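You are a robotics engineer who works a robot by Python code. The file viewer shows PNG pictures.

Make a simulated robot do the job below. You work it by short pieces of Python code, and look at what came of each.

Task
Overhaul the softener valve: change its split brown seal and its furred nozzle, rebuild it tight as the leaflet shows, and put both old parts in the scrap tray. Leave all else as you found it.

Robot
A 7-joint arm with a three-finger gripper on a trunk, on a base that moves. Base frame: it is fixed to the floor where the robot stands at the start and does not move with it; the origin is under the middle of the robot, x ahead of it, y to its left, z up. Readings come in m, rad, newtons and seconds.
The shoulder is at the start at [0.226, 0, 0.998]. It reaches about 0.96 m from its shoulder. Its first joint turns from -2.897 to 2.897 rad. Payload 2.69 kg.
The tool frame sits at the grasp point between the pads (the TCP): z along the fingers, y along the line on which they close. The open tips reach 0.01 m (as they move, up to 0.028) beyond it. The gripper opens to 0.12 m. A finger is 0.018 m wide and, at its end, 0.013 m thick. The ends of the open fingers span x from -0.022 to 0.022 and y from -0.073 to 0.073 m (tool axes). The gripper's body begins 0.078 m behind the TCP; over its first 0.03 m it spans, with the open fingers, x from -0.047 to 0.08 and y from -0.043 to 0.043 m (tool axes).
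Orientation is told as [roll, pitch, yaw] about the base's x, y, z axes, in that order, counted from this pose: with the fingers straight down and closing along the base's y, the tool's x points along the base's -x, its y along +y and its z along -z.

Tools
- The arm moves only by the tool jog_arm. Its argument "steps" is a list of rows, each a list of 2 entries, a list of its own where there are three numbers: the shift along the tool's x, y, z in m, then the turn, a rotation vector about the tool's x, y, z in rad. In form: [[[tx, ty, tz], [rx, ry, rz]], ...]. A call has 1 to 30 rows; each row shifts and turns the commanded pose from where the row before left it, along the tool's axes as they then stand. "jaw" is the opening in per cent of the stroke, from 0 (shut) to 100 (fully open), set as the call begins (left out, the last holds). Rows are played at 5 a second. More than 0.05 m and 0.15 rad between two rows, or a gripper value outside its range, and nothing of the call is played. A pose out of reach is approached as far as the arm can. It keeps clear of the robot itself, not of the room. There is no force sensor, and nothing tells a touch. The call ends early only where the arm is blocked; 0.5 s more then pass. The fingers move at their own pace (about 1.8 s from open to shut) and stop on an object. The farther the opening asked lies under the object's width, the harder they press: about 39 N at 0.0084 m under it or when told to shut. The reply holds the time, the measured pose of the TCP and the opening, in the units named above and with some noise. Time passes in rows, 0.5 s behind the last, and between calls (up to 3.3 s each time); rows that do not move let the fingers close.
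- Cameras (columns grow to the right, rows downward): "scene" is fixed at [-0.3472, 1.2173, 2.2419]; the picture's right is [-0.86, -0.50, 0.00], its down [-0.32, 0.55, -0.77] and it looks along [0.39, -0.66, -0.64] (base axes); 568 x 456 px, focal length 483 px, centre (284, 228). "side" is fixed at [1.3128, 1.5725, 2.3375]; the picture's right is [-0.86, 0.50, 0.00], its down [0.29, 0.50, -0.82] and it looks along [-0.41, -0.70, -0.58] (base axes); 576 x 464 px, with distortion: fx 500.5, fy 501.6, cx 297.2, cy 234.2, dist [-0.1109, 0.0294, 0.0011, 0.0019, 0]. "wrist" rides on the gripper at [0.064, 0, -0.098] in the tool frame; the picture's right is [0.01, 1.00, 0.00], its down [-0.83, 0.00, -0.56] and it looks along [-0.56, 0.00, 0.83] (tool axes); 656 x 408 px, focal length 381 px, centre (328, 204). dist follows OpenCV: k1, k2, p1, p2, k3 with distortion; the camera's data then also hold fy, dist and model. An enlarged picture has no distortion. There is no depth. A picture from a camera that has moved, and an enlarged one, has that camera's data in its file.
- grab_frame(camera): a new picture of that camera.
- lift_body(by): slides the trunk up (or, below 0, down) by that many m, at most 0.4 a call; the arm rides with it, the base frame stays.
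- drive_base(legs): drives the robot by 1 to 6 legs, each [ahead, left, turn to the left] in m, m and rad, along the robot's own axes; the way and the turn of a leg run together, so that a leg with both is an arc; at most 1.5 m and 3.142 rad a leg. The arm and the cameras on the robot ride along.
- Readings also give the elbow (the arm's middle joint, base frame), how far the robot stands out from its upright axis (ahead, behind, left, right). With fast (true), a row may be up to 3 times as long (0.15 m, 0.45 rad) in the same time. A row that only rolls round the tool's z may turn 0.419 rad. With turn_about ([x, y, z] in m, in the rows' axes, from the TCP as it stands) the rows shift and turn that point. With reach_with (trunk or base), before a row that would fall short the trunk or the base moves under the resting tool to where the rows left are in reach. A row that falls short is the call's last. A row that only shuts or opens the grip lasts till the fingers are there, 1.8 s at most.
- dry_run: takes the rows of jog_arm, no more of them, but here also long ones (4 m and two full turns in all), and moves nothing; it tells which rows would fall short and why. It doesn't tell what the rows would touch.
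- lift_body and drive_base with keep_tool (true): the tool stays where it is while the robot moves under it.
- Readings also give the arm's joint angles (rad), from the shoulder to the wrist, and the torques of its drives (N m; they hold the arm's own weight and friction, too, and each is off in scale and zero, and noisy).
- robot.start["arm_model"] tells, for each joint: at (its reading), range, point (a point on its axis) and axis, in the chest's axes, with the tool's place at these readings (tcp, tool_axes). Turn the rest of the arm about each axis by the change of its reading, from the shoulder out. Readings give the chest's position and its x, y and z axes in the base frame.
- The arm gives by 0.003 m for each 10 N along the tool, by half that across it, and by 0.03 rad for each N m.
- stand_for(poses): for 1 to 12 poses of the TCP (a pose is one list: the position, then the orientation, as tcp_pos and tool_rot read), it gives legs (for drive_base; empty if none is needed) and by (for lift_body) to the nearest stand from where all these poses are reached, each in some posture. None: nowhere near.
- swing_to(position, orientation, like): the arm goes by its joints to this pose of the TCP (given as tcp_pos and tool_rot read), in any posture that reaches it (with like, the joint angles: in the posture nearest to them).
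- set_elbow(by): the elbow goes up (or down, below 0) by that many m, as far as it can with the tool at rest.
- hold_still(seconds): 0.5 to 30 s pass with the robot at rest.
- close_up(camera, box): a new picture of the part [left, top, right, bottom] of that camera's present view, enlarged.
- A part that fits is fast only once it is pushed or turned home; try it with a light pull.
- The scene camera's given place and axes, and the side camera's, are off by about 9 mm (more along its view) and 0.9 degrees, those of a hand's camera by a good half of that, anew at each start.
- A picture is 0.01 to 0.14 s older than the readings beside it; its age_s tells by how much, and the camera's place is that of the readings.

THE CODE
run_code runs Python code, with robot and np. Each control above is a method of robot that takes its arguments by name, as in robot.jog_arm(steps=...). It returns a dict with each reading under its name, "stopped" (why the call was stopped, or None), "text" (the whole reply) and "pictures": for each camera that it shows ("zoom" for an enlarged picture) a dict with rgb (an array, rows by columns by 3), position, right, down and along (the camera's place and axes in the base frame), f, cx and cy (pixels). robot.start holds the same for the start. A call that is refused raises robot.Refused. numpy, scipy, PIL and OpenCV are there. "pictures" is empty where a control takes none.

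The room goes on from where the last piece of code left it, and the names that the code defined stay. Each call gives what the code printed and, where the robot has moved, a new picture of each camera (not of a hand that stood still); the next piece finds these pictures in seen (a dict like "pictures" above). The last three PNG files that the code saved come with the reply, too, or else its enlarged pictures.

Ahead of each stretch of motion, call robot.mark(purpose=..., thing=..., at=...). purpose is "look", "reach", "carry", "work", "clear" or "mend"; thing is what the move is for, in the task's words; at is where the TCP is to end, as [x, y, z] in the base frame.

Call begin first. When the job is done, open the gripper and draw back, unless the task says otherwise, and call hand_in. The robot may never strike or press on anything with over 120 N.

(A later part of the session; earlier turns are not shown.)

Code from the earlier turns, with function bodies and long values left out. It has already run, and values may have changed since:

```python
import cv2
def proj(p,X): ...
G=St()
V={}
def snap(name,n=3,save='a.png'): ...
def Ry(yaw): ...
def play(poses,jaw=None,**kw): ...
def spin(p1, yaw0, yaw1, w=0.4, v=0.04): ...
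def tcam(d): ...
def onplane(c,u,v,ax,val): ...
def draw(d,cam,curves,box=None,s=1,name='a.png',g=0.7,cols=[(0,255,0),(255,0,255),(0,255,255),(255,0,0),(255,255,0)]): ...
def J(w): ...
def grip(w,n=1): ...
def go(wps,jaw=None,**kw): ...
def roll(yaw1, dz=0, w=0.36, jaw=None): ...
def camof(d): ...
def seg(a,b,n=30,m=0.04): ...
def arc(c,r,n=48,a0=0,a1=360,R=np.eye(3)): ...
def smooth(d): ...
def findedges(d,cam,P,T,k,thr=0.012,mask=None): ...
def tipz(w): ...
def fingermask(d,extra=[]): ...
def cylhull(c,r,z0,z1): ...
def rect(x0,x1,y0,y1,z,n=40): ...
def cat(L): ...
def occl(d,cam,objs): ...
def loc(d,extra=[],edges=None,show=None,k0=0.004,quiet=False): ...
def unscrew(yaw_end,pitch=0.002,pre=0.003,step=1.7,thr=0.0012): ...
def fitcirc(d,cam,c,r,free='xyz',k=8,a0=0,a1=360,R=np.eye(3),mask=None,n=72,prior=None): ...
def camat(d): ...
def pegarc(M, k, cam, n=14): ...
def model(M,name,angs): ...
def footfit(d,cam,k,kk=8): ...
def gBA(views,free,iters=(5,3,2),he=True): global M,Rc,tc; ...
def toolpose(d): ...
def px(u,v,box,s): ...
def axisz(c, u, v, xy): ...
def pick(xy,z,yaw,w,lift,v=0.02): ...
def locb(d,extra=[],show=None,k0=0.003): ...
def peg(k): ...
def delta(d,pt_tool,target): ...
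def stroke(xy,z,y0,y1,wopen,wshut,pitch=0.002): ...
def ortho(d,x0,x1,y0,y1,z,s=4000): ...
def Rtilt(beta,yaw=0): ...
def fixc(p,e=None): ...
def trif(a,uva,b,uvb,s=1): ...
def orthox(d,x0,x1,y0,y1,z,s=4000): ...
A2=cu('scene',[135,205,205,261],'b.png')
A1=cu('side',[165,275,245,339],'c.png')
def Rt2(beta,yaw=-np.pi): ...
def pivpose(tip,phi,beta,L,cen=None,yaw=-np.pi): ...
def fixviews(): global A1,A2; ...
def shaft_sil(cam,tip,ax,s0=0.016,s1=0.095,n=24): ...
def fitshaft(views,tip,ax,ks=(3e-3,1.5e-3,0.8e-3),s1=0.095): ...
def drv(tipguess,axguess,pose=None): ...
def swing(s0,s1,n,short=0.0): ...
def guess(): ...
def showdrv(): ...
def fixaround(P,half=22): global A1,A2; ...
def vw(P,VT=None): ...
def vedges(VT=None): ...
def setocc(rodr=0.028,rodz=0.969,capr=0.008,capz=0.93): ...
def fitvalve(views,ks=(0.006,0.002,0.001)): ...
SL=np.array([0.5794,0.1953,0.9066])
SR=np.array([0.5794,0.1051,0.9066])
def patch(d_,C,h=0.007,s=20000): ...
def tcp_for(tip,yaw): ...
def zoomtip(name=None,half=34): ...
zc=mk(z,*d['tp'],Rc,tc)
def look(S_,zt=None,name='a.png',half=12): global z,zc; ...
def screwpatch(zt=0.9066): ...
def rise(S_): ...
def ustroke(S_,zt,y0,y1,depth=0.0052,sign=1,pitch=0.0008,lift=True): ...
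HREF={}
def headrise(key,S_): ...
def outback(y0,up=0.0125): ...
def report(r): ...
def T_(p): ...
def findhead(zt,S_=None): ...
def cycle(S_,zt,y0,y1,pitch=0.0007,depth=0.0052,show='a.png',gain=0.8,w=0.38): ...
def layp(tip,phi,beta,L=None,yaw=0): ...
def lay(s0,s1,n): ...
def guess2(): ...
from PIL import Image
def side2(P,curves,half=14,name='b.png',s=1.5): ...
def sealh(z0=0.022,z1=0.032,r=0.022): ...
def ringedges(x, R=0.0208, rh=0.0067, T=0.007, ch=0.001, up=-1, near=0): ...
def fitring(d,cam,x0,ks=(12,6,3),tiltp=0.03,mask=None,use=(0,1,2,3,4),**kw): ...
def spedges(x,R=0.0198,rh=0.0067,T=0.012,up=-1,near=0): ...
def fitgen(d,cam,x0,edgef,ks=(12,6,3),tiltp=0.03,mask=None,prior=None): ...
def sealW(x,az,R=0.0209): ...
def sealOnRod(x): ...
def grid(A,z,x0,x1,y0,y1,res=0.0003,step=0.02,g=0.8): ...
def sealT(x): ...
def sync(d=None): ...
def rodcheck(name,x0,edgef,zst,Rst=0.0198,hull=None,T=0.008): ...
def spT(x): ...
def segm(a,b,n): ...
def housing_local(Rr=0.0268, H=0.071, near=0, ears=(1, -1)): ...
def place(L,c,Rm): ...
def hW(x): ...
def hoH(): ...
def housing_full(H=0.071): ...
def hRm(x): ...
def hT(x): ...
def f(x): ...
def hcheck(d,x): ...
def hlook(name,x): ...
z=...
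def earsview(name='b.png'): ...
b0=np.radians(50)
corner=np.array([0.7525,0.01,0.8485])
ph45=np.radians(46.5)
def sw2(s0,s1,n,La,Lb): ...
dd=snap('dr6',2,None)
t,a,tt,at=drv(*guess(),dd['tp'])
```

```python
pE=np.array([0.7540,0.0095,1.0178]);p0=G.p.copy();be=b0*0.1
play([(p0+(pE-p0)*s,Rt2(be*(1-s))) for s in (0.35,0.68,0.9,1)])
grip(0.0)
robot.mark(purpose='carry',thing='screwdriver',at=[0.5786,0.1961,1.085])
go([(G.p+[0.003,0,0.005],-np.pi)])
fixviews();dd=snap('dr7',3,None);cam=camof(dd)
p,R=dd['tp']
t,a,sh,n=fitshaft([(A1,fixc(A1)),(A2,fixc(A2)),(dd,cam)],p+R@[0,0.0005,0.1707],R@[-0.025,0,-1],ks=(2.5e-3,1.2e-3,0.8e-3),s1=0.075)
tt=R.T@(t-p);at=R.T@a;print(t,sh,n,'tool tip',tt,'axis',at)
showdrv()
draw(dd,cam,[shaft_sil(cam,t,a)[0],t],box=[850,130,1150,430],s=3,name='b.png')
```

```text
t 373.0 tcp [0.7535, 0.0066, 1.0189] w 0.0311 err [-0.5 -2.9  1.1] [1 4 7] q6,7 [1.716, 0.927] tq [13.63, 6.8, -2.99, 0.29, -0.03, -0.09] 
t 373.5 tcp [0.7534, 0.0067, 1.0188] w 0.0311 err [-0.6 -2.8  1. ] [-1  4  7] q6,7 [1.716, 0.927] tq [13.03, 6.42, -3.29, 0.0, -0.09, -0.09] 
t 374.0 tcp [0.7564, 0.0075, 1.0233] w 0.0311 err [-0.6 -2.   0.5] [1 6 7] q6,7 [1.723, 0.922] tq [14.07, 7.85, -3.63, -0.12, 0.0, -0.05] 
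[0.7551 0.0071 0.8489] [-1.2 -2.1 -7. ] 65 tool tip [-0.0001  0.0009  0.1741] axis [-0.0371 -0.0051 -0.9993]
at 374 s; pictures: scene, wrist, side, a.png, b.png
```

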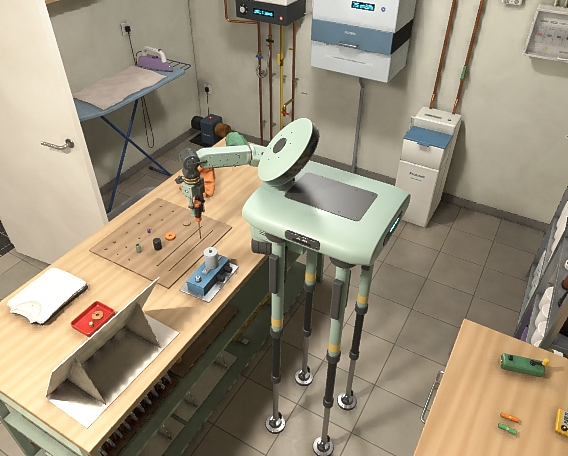

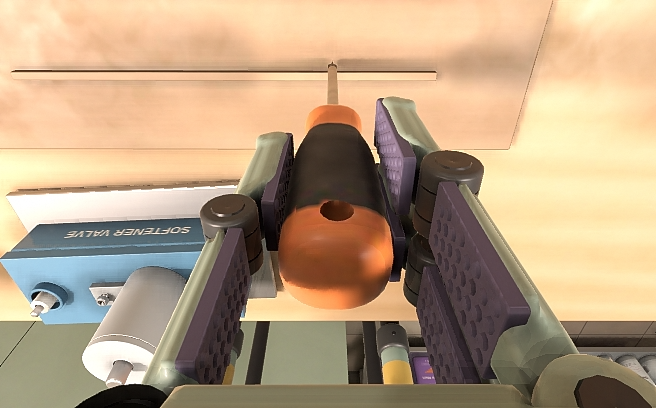

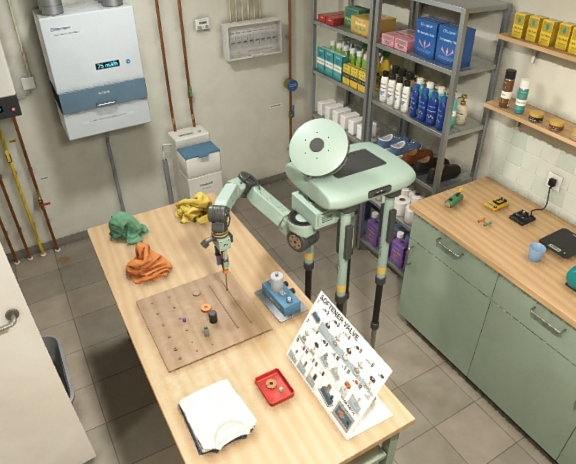

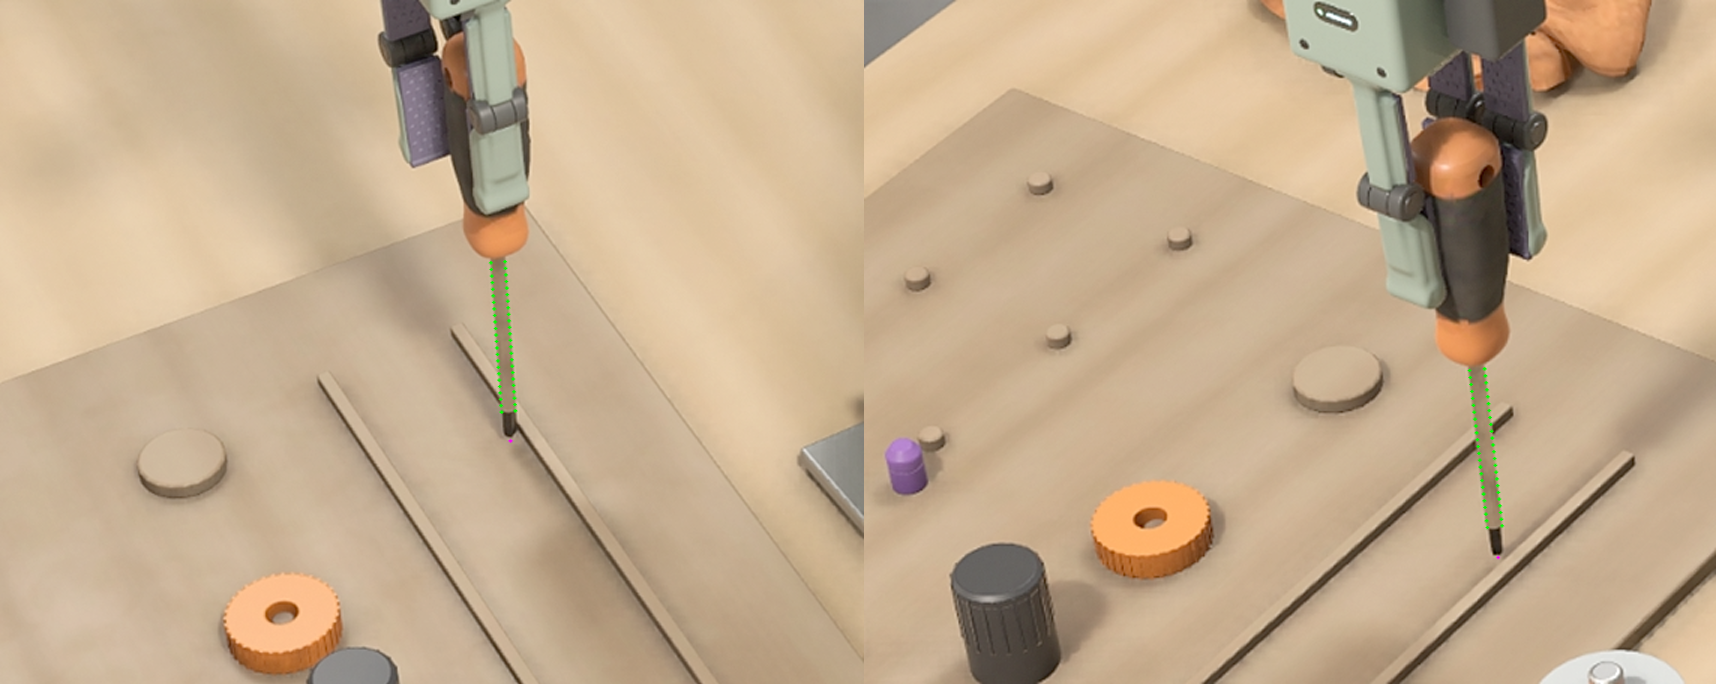

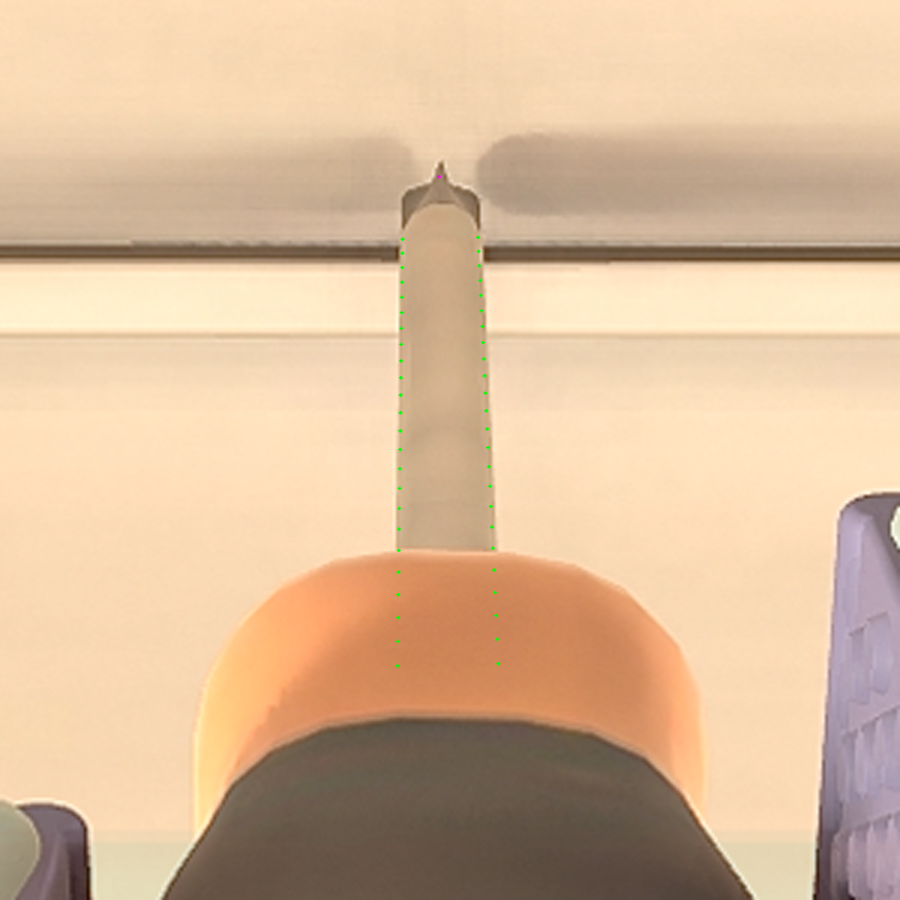

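```python
TT0=np.array([-0.0005,-0.0004,0.1748])
ims=[]
for k,T_ in (('d12',TT0),('e1',TT0),('dr7',np.array([0.0003,0.0009,0.1714]))):
    c=tcam(V[k]);u,v=proj(c,T_);print(k,V[k]['f'],u,v);s=V[k]['f']/1143
    ims.append(cv2.resize(draw(V[k],c,[T_],box=[u-30*s,v-25*s,u+30*s,v+45*s],s=9/s,name=None),(540,630)))
Image.fromarray(np.hstack(ims)).save('a.png')
for l in G.log:
    if 175<l['time_s']<262: print(l['time_s'],l['tcp_pos'],np.round(l['tool_rot'],3),l['gripper_width'],l['joint angles'][5:],l['joint torques'][1:])
```

```text
d12 1142.6999999999998 990.6550921063823 189.85449404272282
e1 1142.6999999999998 990.6550921063823 189.85449404272282
dr7 1142.6999999999998 996.3546304780874 189.8830413516003
178.8 [0.5781, 0.1955, 1.0816] [ 0.005 -0.005  1.001] 0.0317 [1.908, -2.199] [11.94, 3.43, -3.1, -0.01, -0.1, -0.07]
179.6 [0.5796, 0.1955, 1.0926] [ 0.002 -0.002  1.   ] 0.0317 [1.925, -2.203] [12.51, 4.88, -4.98, -0.02, -0.1, -0.06]
182.7 [0.5763, 0.1943, 1.0911] [ 0.001 -0.002  2.577] 0.0317 [1.77, 2.318] [10.83, 4.33, -6.1, 0.05, -0.03, -0.01]
186.7 [0.5785, 0.1963, 1.0825] [0.004 0.001 1.   ] 0.0317 [1.911, -2.201] [11.37, 3.29, -2.83, -0.21, 0.13, -0.05]
187.5 [0.58, 0.1948, 1.0915] [-0.003  0.004  1.001] 0.0317 [1.932, -2.206] [12.34, 5.06, -5.13, -0.01, -0.13, -0.05]
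189.8 [0.578, 0.1958, 1.092] [-0.002  0.003 -2.137] 0.0317 [1.768, 0.756] [10.8, 4.89, -5.98, -0.03, -0.12, -0.12]
193.0 [0.5784, 0.1963, 1.082] [0.007 0.001 1.001] 0.0317 [1.918, -2.194] [11.92, 3.32, -2.76, -0.2, -0.08, -0.1]
194.0 [0.5784, 0.1968, 1.0919] [0.004 0.001 1.004] 0.0317 [1.937, -2.196] [12.38, 5.15, -5.33, -0.01, -0.04, -0.04]
200.2 [0.5848, 0.1063, 1.0863] [ 0.     0.001 -3.08 ] 0.0317 [1.759, 1.361] [10.0, 4.1, -5.88, -0.08, -0.17, -0.01]
204.2 [0.5829, 0.1064, 1.0789] [0.005 0.    0.804] 0.0317 [1.911, -2.286] [10.79, 3.27, -4.09, -0.12, -0.2, -0.04]
208.0 [0.5834, 0.1049, 1.0892] [-0.001 -0.004  2.373] 0.0317 [1.751, 2.173] [9.94, 4.13, -6.65, -0.17, -0.06, -0.07]
212.1 [0.5825, 0.1056, 1.0807] [ 0.005 -0.004  0.795] 0.0317 [1.906, -2.295] [10.77, 1.92, -2.08, -0.41, 0.23, -0.06]
215.8 [0.5825, 0.1074, 1.0909] [ 0.001 -0.002  2.379] 0.0317 [1.763, 2.187] [9.62, 3.86, -5.91, -0.16, -0.15, 0.03]
219.8 [0.5823, 0.1063, 1.0814] [ 0.002 -0.002  0.799] 0.0317 [1.922, -2.272] [10.45, 1.93, -1.98, 0.24, -0.13, -0.08]
223.6 [0.5833, 0.1075, 1.0903] [ 0.001 -0.004  2.372] 0.0317 [1.758, 2.187] [9.7, 4.26, -6.08, -0.15, -0.2, -0.02]
227.5 [0.5814, 0.1055, 1.0816] [ 0.002 -0.004  0.8  ] 0.0317 [1.913, -2.285] [10.82, 2.65, -2.86, 0.17, 0.28, -0.1]
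231.2 [0.5822, 0.1052, 1.089] [ 0.003 -0.003  2.374] 0.0317 [1.751, 2.173] [8.73, 3.88, -6.62, -0.07, -0.1, -0.05]
235.2 [0.5826, 0.1064, 1.0826] [ 0.001 -0.002  0.804] 0.0317 [1.911, -2.292] [10.43, 2.45, -3.77, -0.07, -0.21, -0.06]
238.9 [0.5823, 0.1053, 1.0919] [ 0.    -0.004  2.377] 0.0317 [1.77, 2.196] [9.8, 3.97, -6.16, -0.13, -0.11, -0.03]
242.8 [0.5823, 0.1076, 1.082] [-0.001 -0.001  0.803] 0.0317 [1.908, -2.297] [10.73, 2.02, -2.71, 0.26, -0.12, -0.11]
243.7 [0.5832, 0.1067, 1.0915] [0.001 0.006 0.805] 0.0317 [1.922, -2.309] [10.7, 4.79, -5.58, -0.06, -0.16, -0.11]
246.5 [0.8293, 0.0146, 1.0125] [-0.003  0.437  0.002] 0.0314 [2.011, -2.384] [19.5, 8.31, -2.28, 0.36, 0.36, -0.06]
249.1 [0.8694, 0.0114, 0.9695] [-0.002  0.292  0.007] 0.0314 [1.878, -2.431] [18.83, 7.75, -2.26, -0.14, -0.11, -0.12]
251.5 [0.9033, 0.0127, 0.8811] [-0.003  0.008  0.003] 0.0314 [1.538, -2.368] [18.12, 8.33, -1.19, -0.17, -0.17, -0.01]
252.3 [0.9042, 0.0097, 0.8798] [0.002 0.003 0.003] 0.0384 [1.531, -2.372] [19.09, 9.1, -1.77, -0.06, -0.15, -0.12]
253.3 [0.9021, 0.0102, 0.9214] [0.002 0.003 0.003] 0.0384 [1.588, -2.388] [18.45, 8.75, -2.02, -0.02, -0.1, -0.09]
256.1 [0.5805, 0.1494, 1.0314] [ 0.001 -0.002  0.054] 0.0697 [1.698, -1.515] [9.97, 4.45, -5.76, 0.0, -0.16, -0.08]
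257.5 [0.5793, 0.1515, 0.9641] [0.001 0.    0.054] 0.0632 [1.583, -1.471] [10.43, 4.87, -4.48, -0.15, -0.25, 0.02]
258.2 [0.5792, 0.1515, 0.9641] [0.001 0.    0.054] 0.0525 [1.583, -1.471] [11.24, 5.14, -4.61, -0.07, -0.18, -0.04]
259.5 [0.5805, 0.1515, 0.9791] [0.001 0.    0.054] 0.0524 [1.613, -1.482] [11.0, 5.09, -5.19, -0.15, -0.18, -0.09]
261.5 [0.5818, 0.1538, 1.0685] [ 0.001 -0.002  0.054] 0.0524 [1.763, -1.52] [9.95, 4.78, -5.8, -0.03, -0.16, -0.04]
at 374 s; pictures: a.png
```

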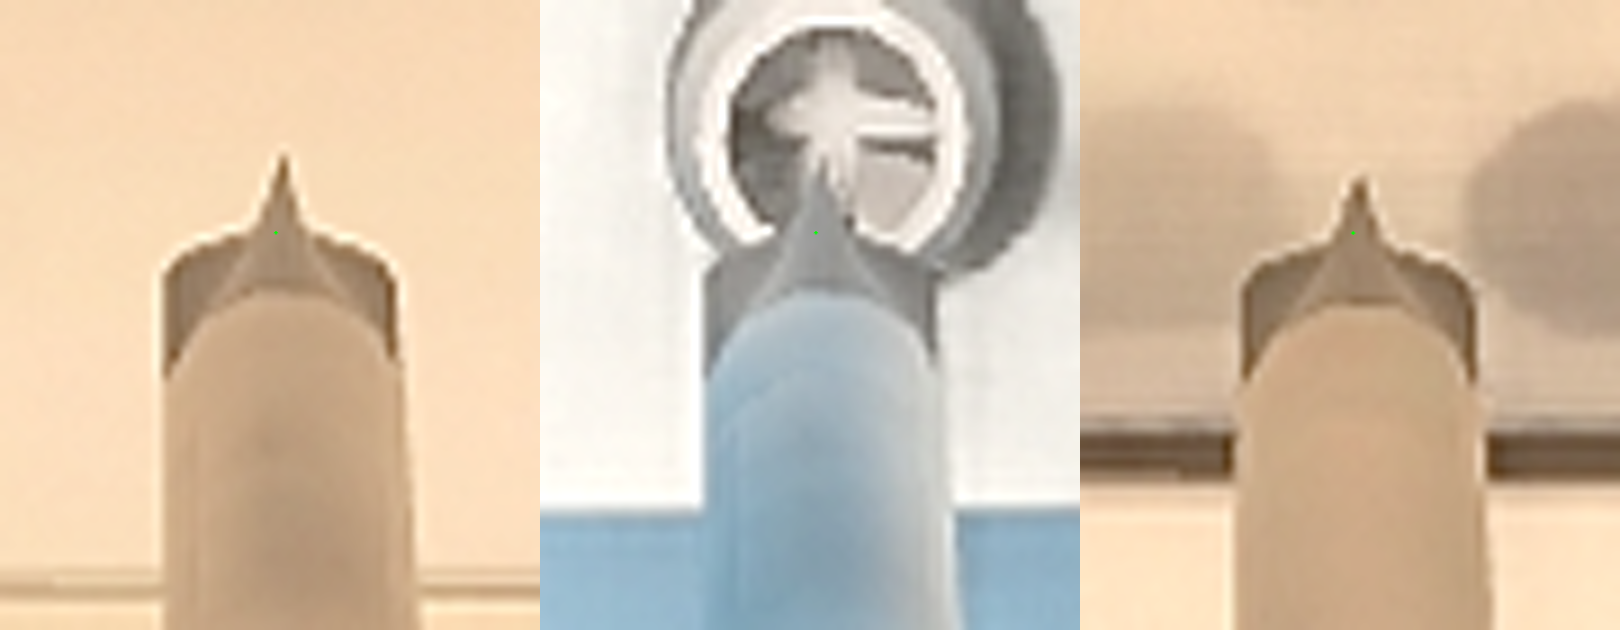

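```python
TT=np.array([0.0,0.0009,0.1714]);print(HREF.keys())
G.p=G.p+[-0.0005,-0.0015,0.0005]
SRw,SLw=vw(SR),vw(SL)
def tcpfor(tip,yaw): return np.array(tip)-Ry(yaw)@TT
y0=-0.785
robot.mark(purpose='carry',thing='screwdriver',at=[float(v) for v in tcpfor([*SRw[:2],0.918],y0)])
go([(G.p+[-0.003,0.002,0.035],-2.85),(tcpfor([0.67,0.06,0.94],-1.8),-1.8),(tcpfor([*SRw[:2],0.935],y0),y0,0.03),(tcpfor([*SRw[:2],0.918],y0),y0,0.012)],w=0.145)
G.S=SRw;look(SRw,name='a.png');e,tw=findhead(0.9096)
draw(z,zc,z['dbg']+[tw],s=2,name='b.png')
```

```text
dict_keys(['L0', 'L', 'R'])
t 378.3 tcp [0.5821, 0.1059, 1.0885] w 0.0311 err [-0.7  0.5 -0.9] [ 4  4 10] q6,7 [1.895, -0.745] tq [10.89, 4.66, -5.31, -0.11, -0.26, 0.03] 
tip by reading [0.5826 0.1068 0.9166]
head-tip [-0.3  0. ] tip above 7.0
at 378 s; pictures: scene, wrist, side, a.png, b.png
```

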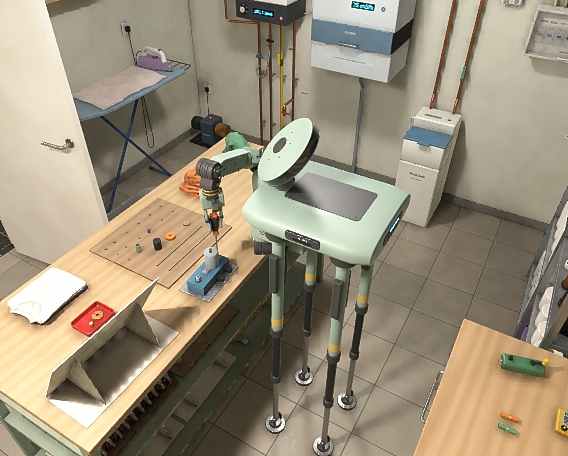

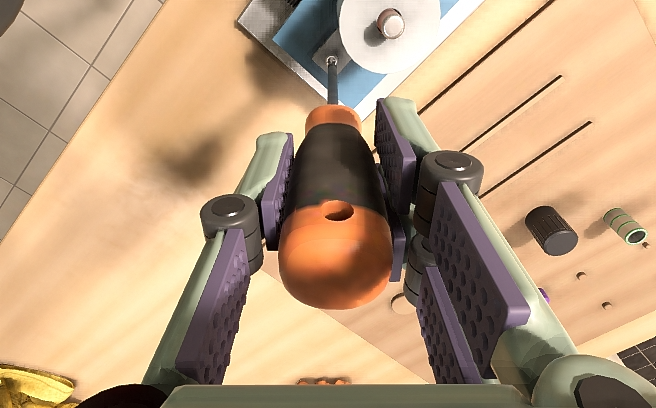

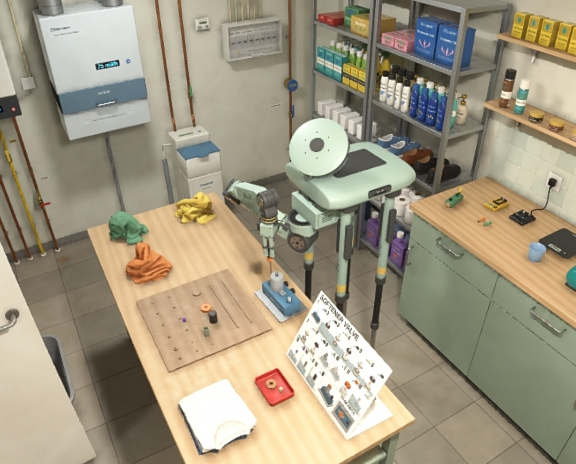

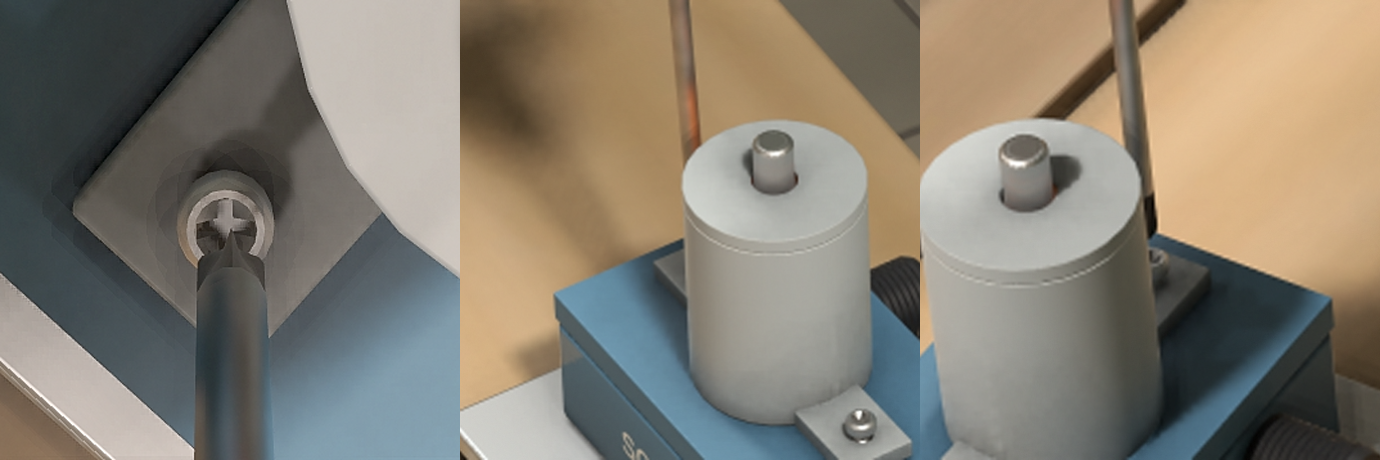

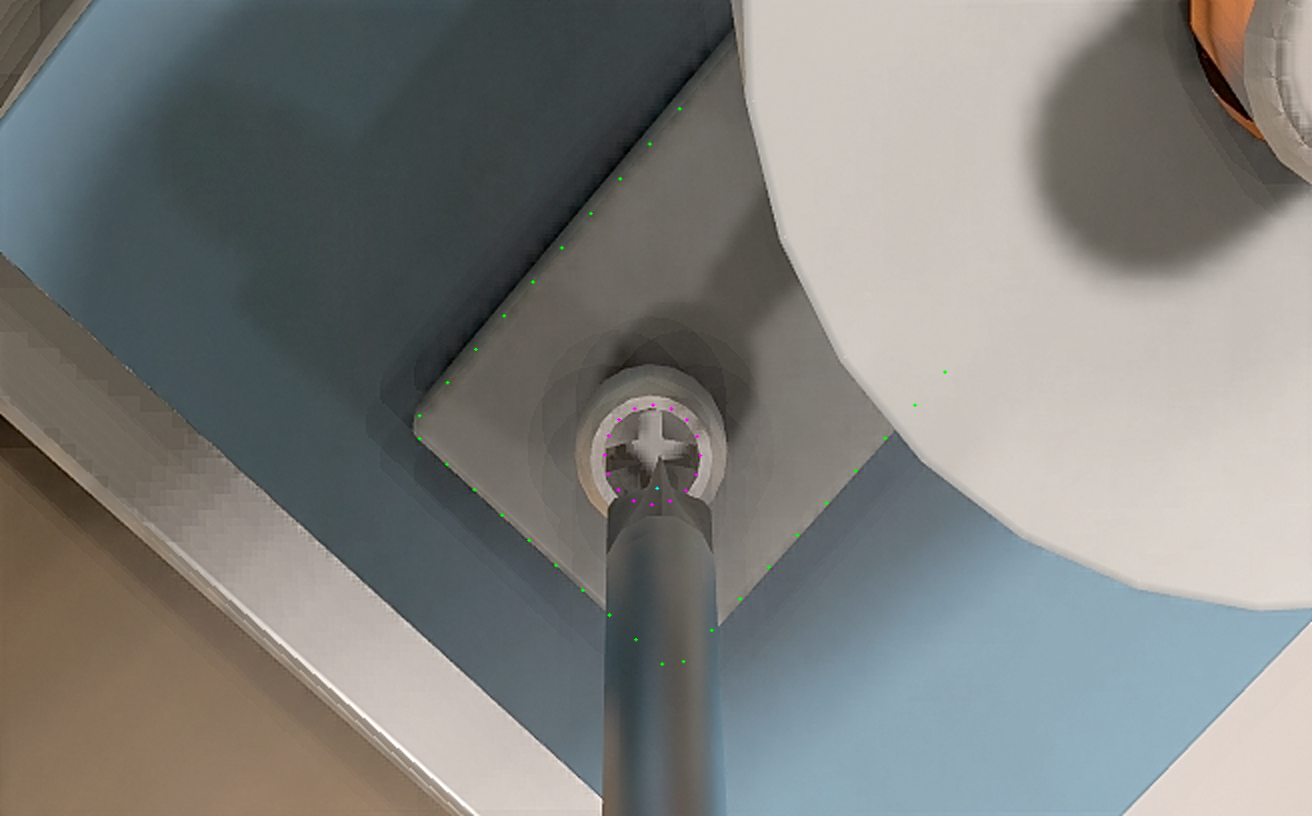

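```python
TTxy=np.array([TT[0],TT[1],0])
def spin2(dz,ya,yb,w=0.38):
    # roll about the screwdriver's tip
    c=G.p+Ry(ya)@TTxy
    return [(c+[0,0,(p-G.p)[2]]-R@TTxy,R) for p,R in spin(G.p+[0,0,dz],ya,yb,w=w)]
def cycle2(S_,zt,y0,y1,pitch=0.00075,depth=0.0052,gain=0.8,w=0.38,show='a.png'):
    G.S=S_;look(S_,name=show);e,tw=findhead(zt);e=np.clip(e*gain,-0.003,0.003);x_,y_=G.p[:2]+e
    zin=G.p[2]-(tw[2]-zt)-depth;zm=G.p[2]-max(0,min(0.003,tw[2]-zt-0.004))
    ps_=[(np.array([x_,y_,zm]),G.R)]+[(np.array([x_,y_,zm+(zin-zm)*s]),G.R) for s in(0.4,0.8,1)]
    p0=G.p.copy();G.p=np.array([x_,y_,zin]);dz=pitch*(y1-y0)/2/np.pi
    a=spin2(dz,y0,y1,w);b=spin(G.p+[0,0,dz],y0,y1,w=w);G.p=p0
    if G.comp:
        try: r=play(ps_+a)
        except robot.Refused as ex: print('refused',ex);G.comp=False
    if not G.comp: r=play(ps_+b)
    G.yaw=y1;return r
G.comp=True
robot.mark(purpose='work',thing='right housing screw',at=[float(v) for v in tcpfor([*SRw[:2],0.905],y0)])
r=cycle2(SRw,0.9096,-0.785,-3.927)
look(SRw,name='b.png');findhead(0.9092)
```

```text
tip by reading [0.5826 0.1068 0.9166]
head-tip [-0.9  0.1] tip above 7.0
t 381.6 tcp [0.583, 0.1058, 1.0787] w 0.0311 err [-0.3 -1.   1.8] [6 1 5] q6,7 [1.744, 2.21] tq [10.17, 3.36, -4.86, -0.21, 0.02, -0.01] 
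tip by reading [0.5823 0.1061 0.9069]
head-tip [ 0.1 -0.4] tip above -2.3
at 382 s; pictures: scene, wrist, side, a.png, b.png
```

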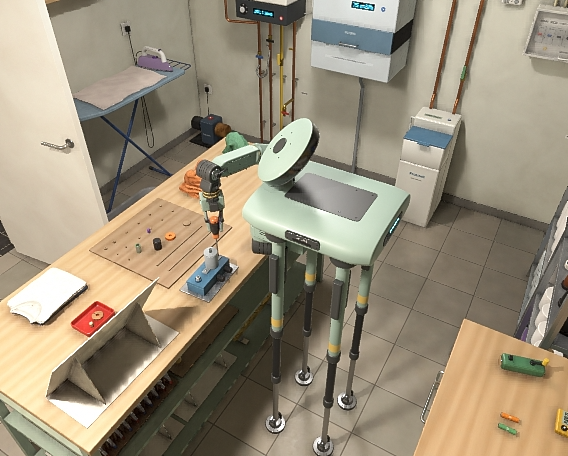

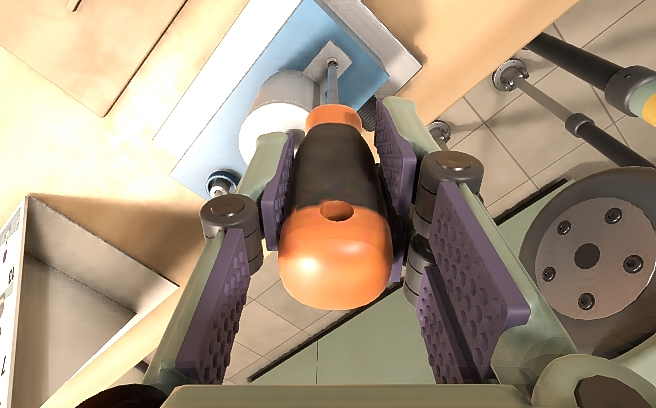

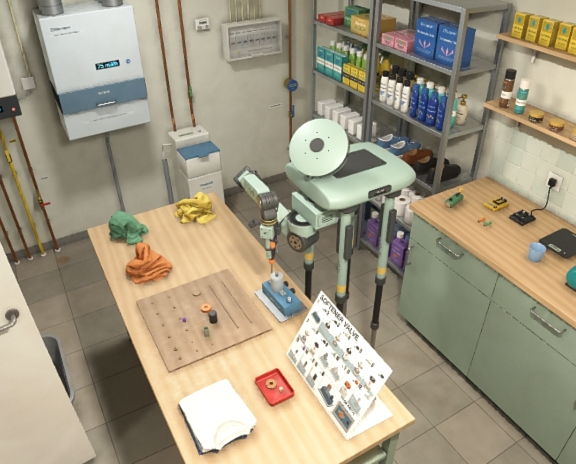

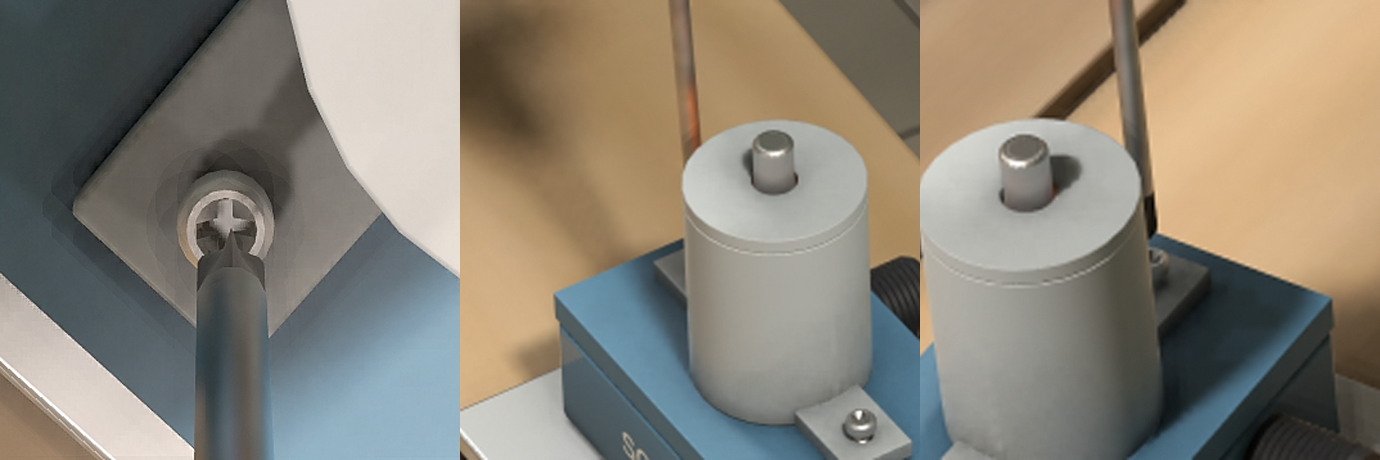

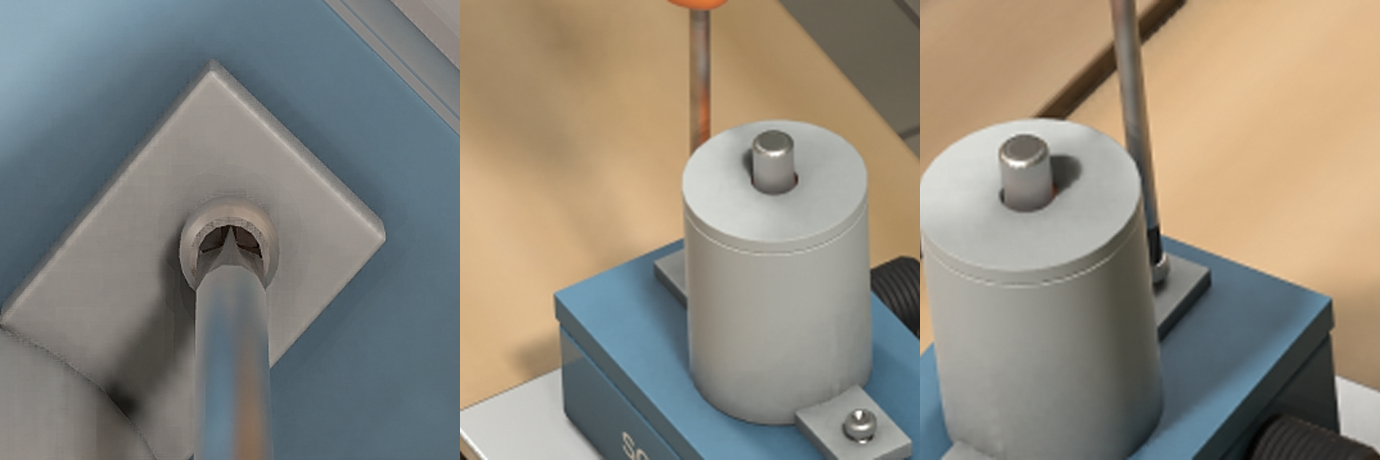

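```python
def outback2(y0,up=0.0125):
    ps_=[(G.p+[0,0,up*s],G.R) for s in(0.45,0.85,1)]
    p0=G.p.copy();G.p=ps_[-1][0];ps_+=spin2(0,G.yaw,y0,w=0.41);G.p=p0
    r=play(ps_);G.yaw=y0;return r
outback2(0.785)
look(SRw,name='a.png');e,tw=findhead(0.9092)
headrise('R',SRw);headrise('R2',SRw)
def headpics(S_,name='b.png',refs=[]):
    fixaround(np.array(S_)+[0,0,0.004],10);rows=[]
    for pair in [HREF[k] for k in refs]+[(A1,A2)]:
        row=[]
        for A in pair:
            c=fixc(A);u,v=proj(c,np.array(S_));row.append(draw(A,c,[],box=[int(u)-30,int(v)-30,int(u)+30,int(v)+25],s=7,name=None))
        rows.append(np.vstack(row))
    Image.fromarray(np.hstack(rows)).save(name)
headpics(SRw,refs=['R'])
```

```text
t 385.3 tcp [0.5834, 0.1043, 1.0891] w 0.0311 err [ 0.1 -1.2 -0.3] [-1  1  2] q6,7 [1.913, -2.299] tq [10.82, 4.59, -5.68, -0.15, -0.09, -0.09] 
tip by reading [0.5829 0.105  0.9174]
head-tip [-0.2  0.1] tip above 8.2
rise mm [(np.float64(-1.47), np.float64(6.0), 0.86), (np.float64(12.67), np.float64(0.8), 0.56)]
rise mm [(np.float64(0.0), np.float64(0.0), 1.0), (np.float64(0.0), np.float64(0.0), 1.0)]
at 385 s; pictures: scene, wrist, side, a.png, b.png
```

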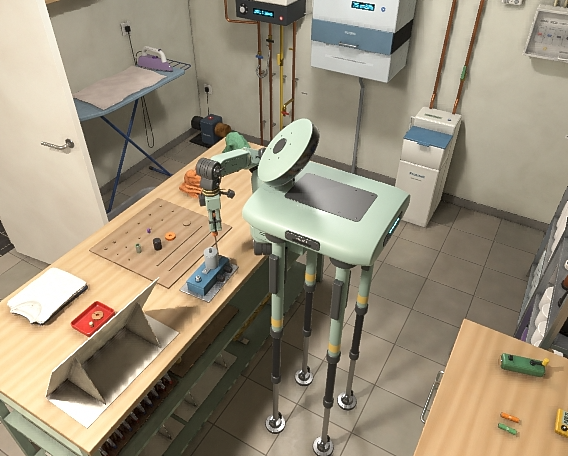

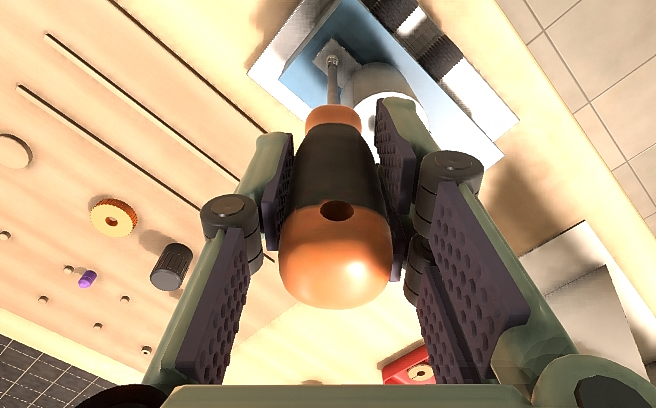

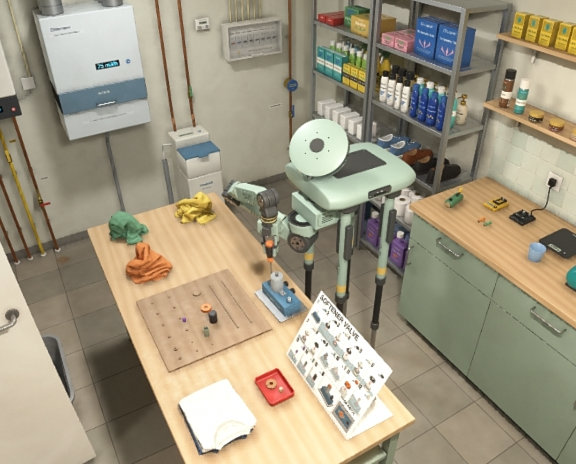

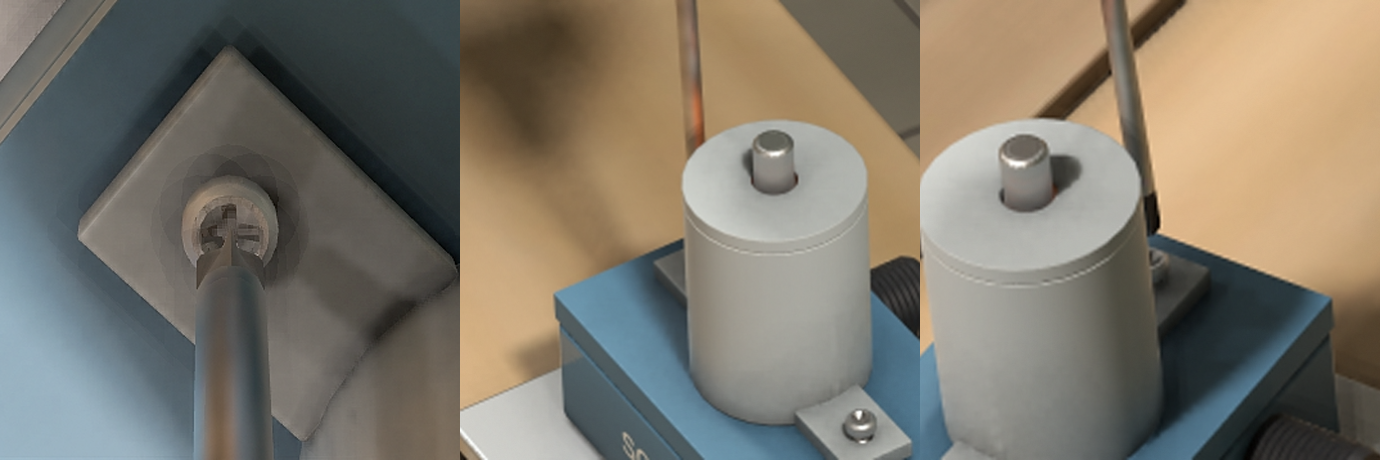

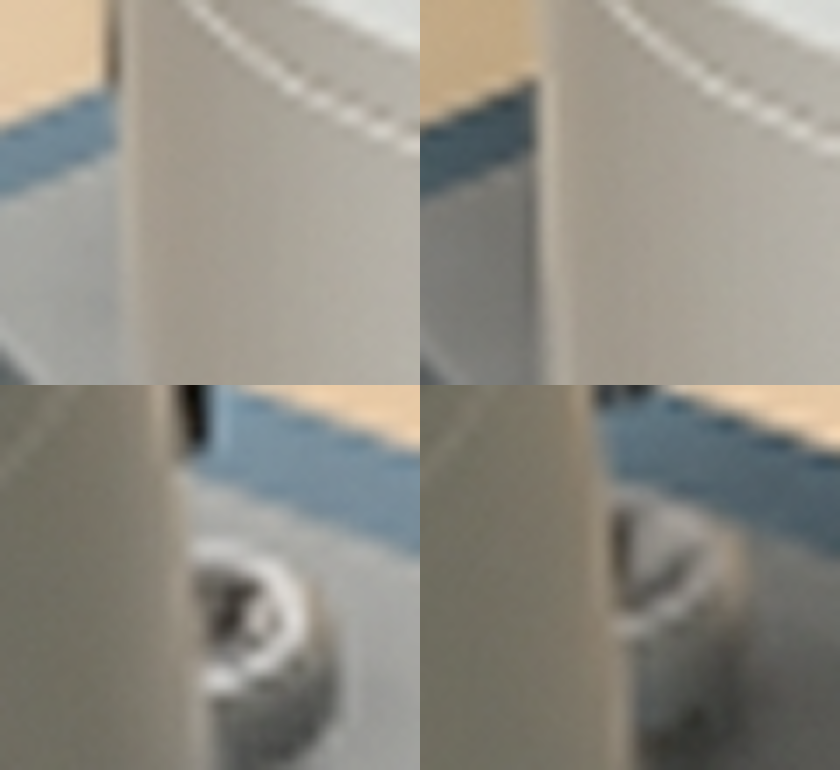

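```python
zt=0.9092
for i in range(2):
    r=cycle2(SRw,zt,0.785,-3.927,depth=0.0056,show='c.png');zt-=0.00056
    look(SRw,name='c.png');e,tw=findhead(zt)
    if r['stopped'] or tw[2]-zt>-0.0008: print('not seated');break
    outback2(0.785)
    headrise('R2',SRw)
look(SRw,name='a.png');findhead(zt)
headpics(SRw,refs=['R','R2'])
```

```text
tip by reading [0.5829 0.105  0.9174]
head-tip [-0.2  0.1] tip above 8.2
t 389.3 tcp [0.5827, 0.1065, 1.0782] w 0.0311 err [-0.4 -0.4  3.2] [ 7  1 13] q6,7 [1.749, 2.213] tq [10.22, 3.12, -4.23, -0.16, -0.02, -0.05] 
tip by reading [0.5823 0.1073 0.9066]
head-tip [-0.   0.2] tip above -2.0
t 392.9 tcp [0.5836, 0.1058, 1.0878] w 0.0311 err [0.5 0.2 0.3] [1 1 3] q6,7 [1.92, -2.286] tq [11.26, 4.67, -5.69, -0.1, -0.04, 0.0] 
rise mm [(np.float64(0.2), np.float64(0.0), 1.0), (np.float64(-0.51), np.float64(0.2), 0.98)]
tip by reading [0.583  0.1062 0.9163]
head-tip [-0.9  0.5] tip above 7.7
t 396.9 tcp [0.5824, 0.1074, 1.0774] w 0.0311 err [0.  0.1 3.7] [5 2 9] q6,7 [1.733, 2.199] tq [9.87, 3.06, -4.51, -0.22, 0.09, -0.02] 
tip by reading [0.5814 0.1078 0.9058]
head-tip [0.2 0.2] tip above -2.3
t 400.6 tcp [0.5831, 0.1041, 1.0871] w 0.0311 err [ 0.7 -1.9  0.9] [1 3 4] q6,7 [1.92, -2.283] tq [11.82, 4.9, -5.92, 0.03, -0.21, -0.01] 
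rise mm [(np.float64(0.2), np.float64(0.0), 1.0), (np.float64(-1.03), np.float64(0.5), 0.98)]
tip by reading [0.5827 0.105  0.9155]
head-tip [-0.5  0.6] tip above 7.4
at 401 s; pictures: scene, wrist, side, c.png, a.png, b.png
```

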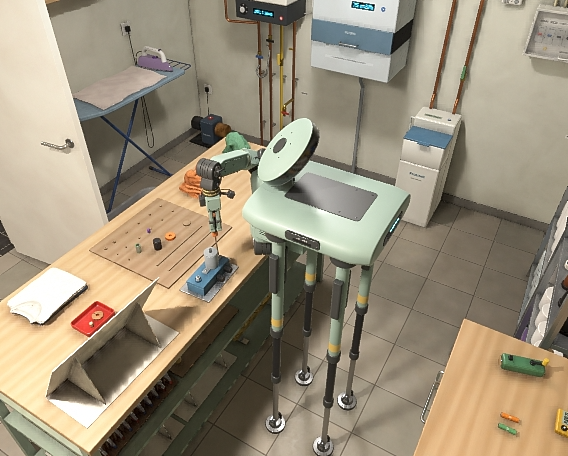

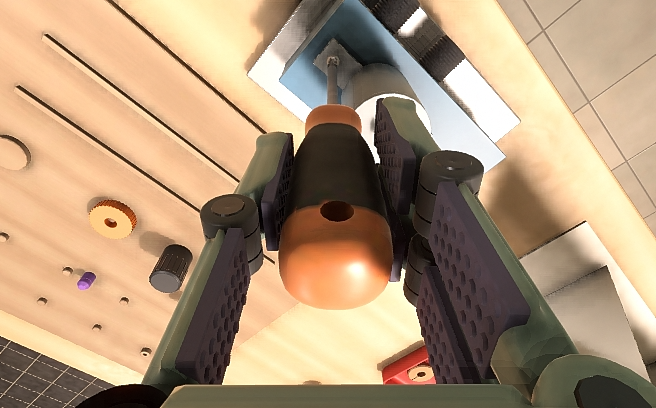

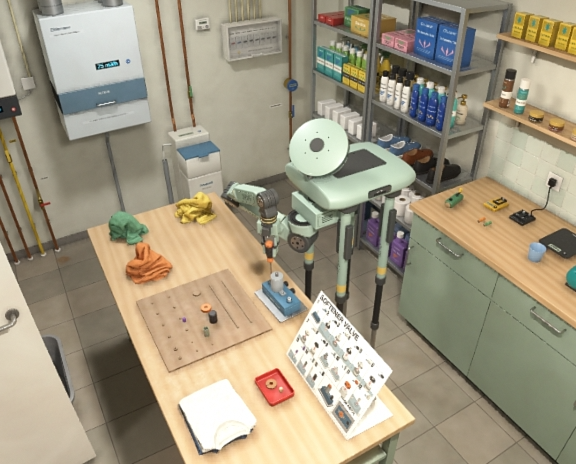

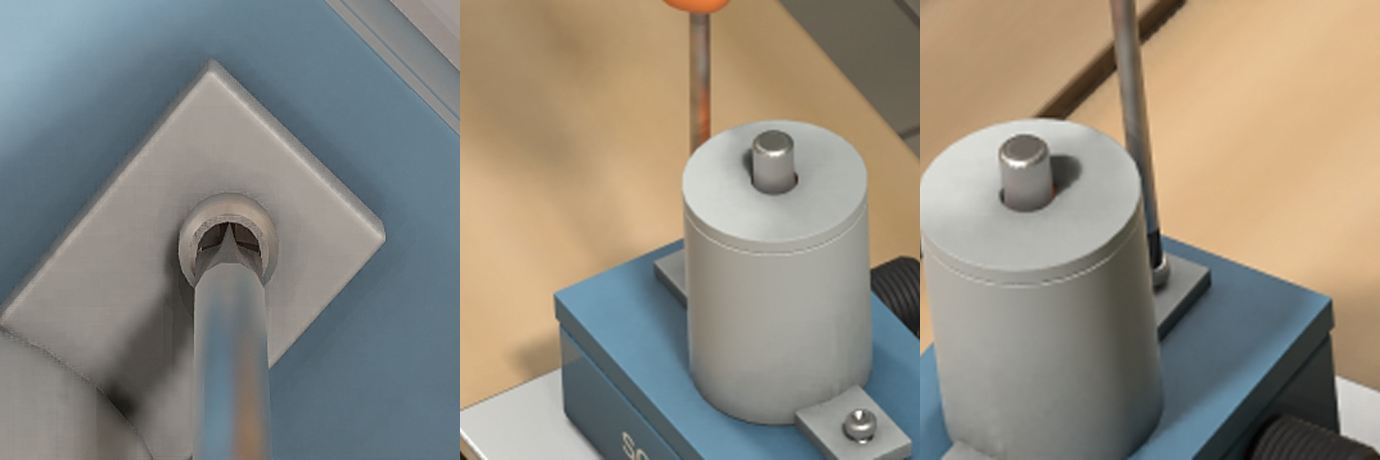

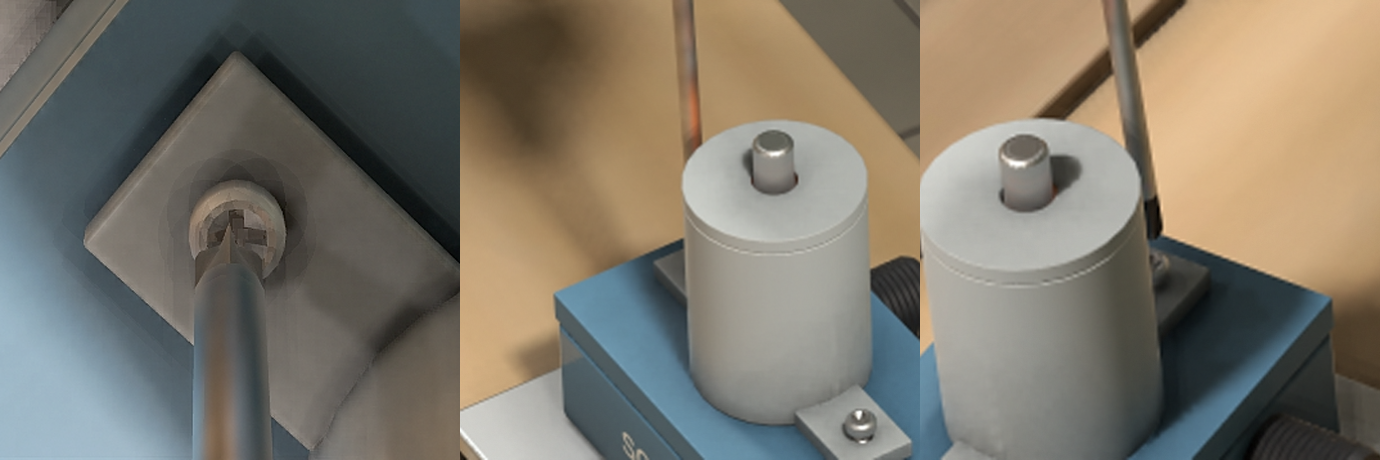

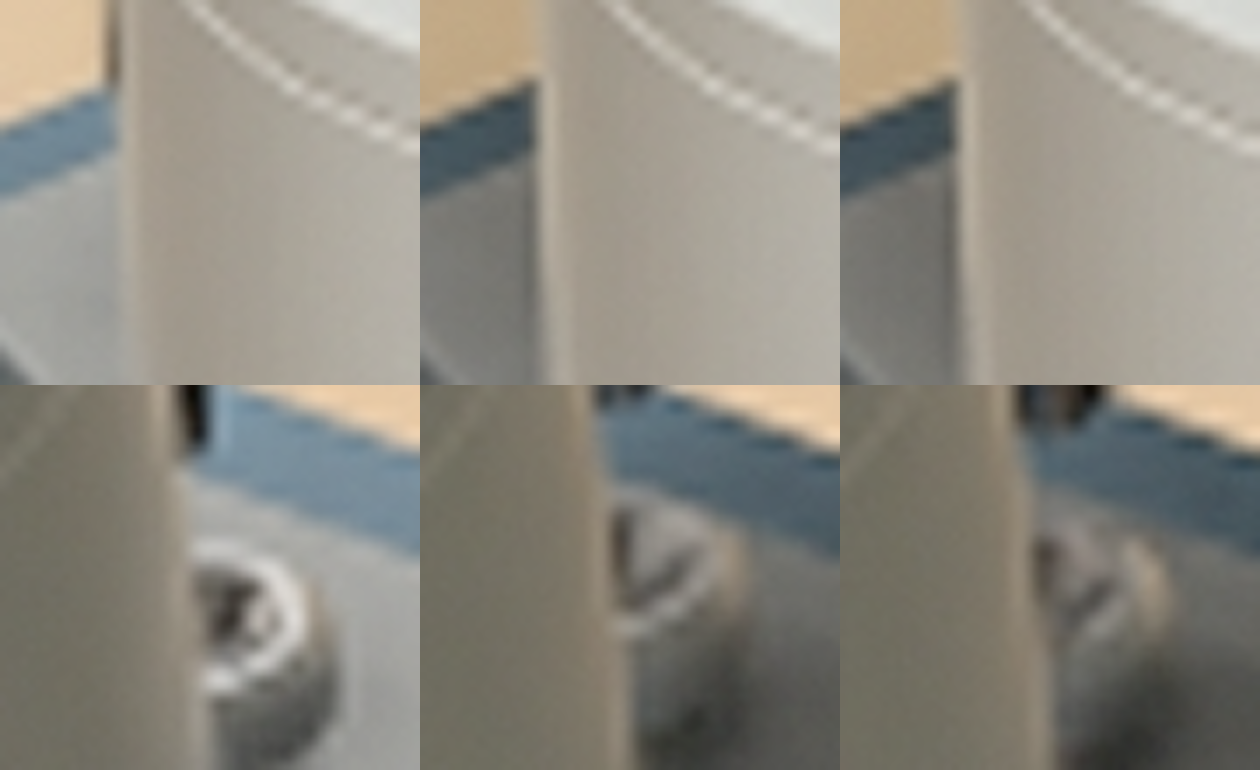

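```python
zt=0.9082
for i in range(2):
    r=cycle2(SRw,zt,0.785,-3.927,pitch=0.0007,depth=0.0056,show='c.png');zt-=0.00052
    look(SRw,name='c.png');e,tw=findhead(zt)
    if r['stopped'] or tw[2]-zt>-0.0008: print('not seated');break
    outback2(0.785)
    headrise('R2',SRw)
look(SRw,name='a.png');findhead(zt)
headpics(SRw,refs=['R','R2'])
```

```text
tip by reading [0.5827 0.105  0.9155]
head-tip [-0.6  0.7] tip above 7.3
t 404.6 tcp [0.5823, 0.1074, 1.077] w 0.0311 err [ 0.4 -0.5  4.2] [-4  1  4] q6,7 [1.737, 2.211] tq [9.85, 3.08, -4.5, 0.06, -0.09, -0.06] 
tip by reading [0.5819 0.1064 0.9054]
head-tip [ 0.2 -0.3] tip above -2.3
t 408.2 tcp [0.5828, 0.1052, 1.0874] w 0.0311 err [ 0.9 -1.4  2.1] [-2  1  4] q6,7 [1.929, -2.272] tq [12.14, 4.06, -5.08, -0.14, -0.1, -0.06] 
rise mm [(np.float64(0.1), np.float64(0.0), 1.0), (np.float64(-1.63), np.float64(0.5), 0.97)]
tip by reading [0.5821 0.1059 0.9158]
head-tip [-0.5 -0.2] tip above 8.1
t 412.2 tcp [0.5831, 0.1068, 1.0767] w 0.0311 err [ 1.6 -1.   5.6] [-1  2 10] q6,7 [1.745, 2.22] tq [9.62, 3.19, -4.83, -0.12, -0.27, -0.04] 
tip by reading [0.5824 0.1063 0.9049]
head-tip [ 0.2 -0.2] tip above -2.3
t 415.9 tcp [0.5835, 0.1065, 1.0861] w 0.0311 err [2.  0.  2.5] [-1  0  7] q6,7 [1.906, -2.304] tq [11.14, 4.07, -5.64, 0.05, -0.18, 0.01] 
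rise mm [(np.float64(-0.1), np.float64(0.0), 1.0), (np.float64(-1.71), np.float64(0.5), 0.94)]
tip by reading [0.5837 0.1066 0.9144]
head-tip [-0.9 -0.6] tip above 7.2
at 416 s; pictures: scene, wrist, side, c.png, a.png, b.png
```

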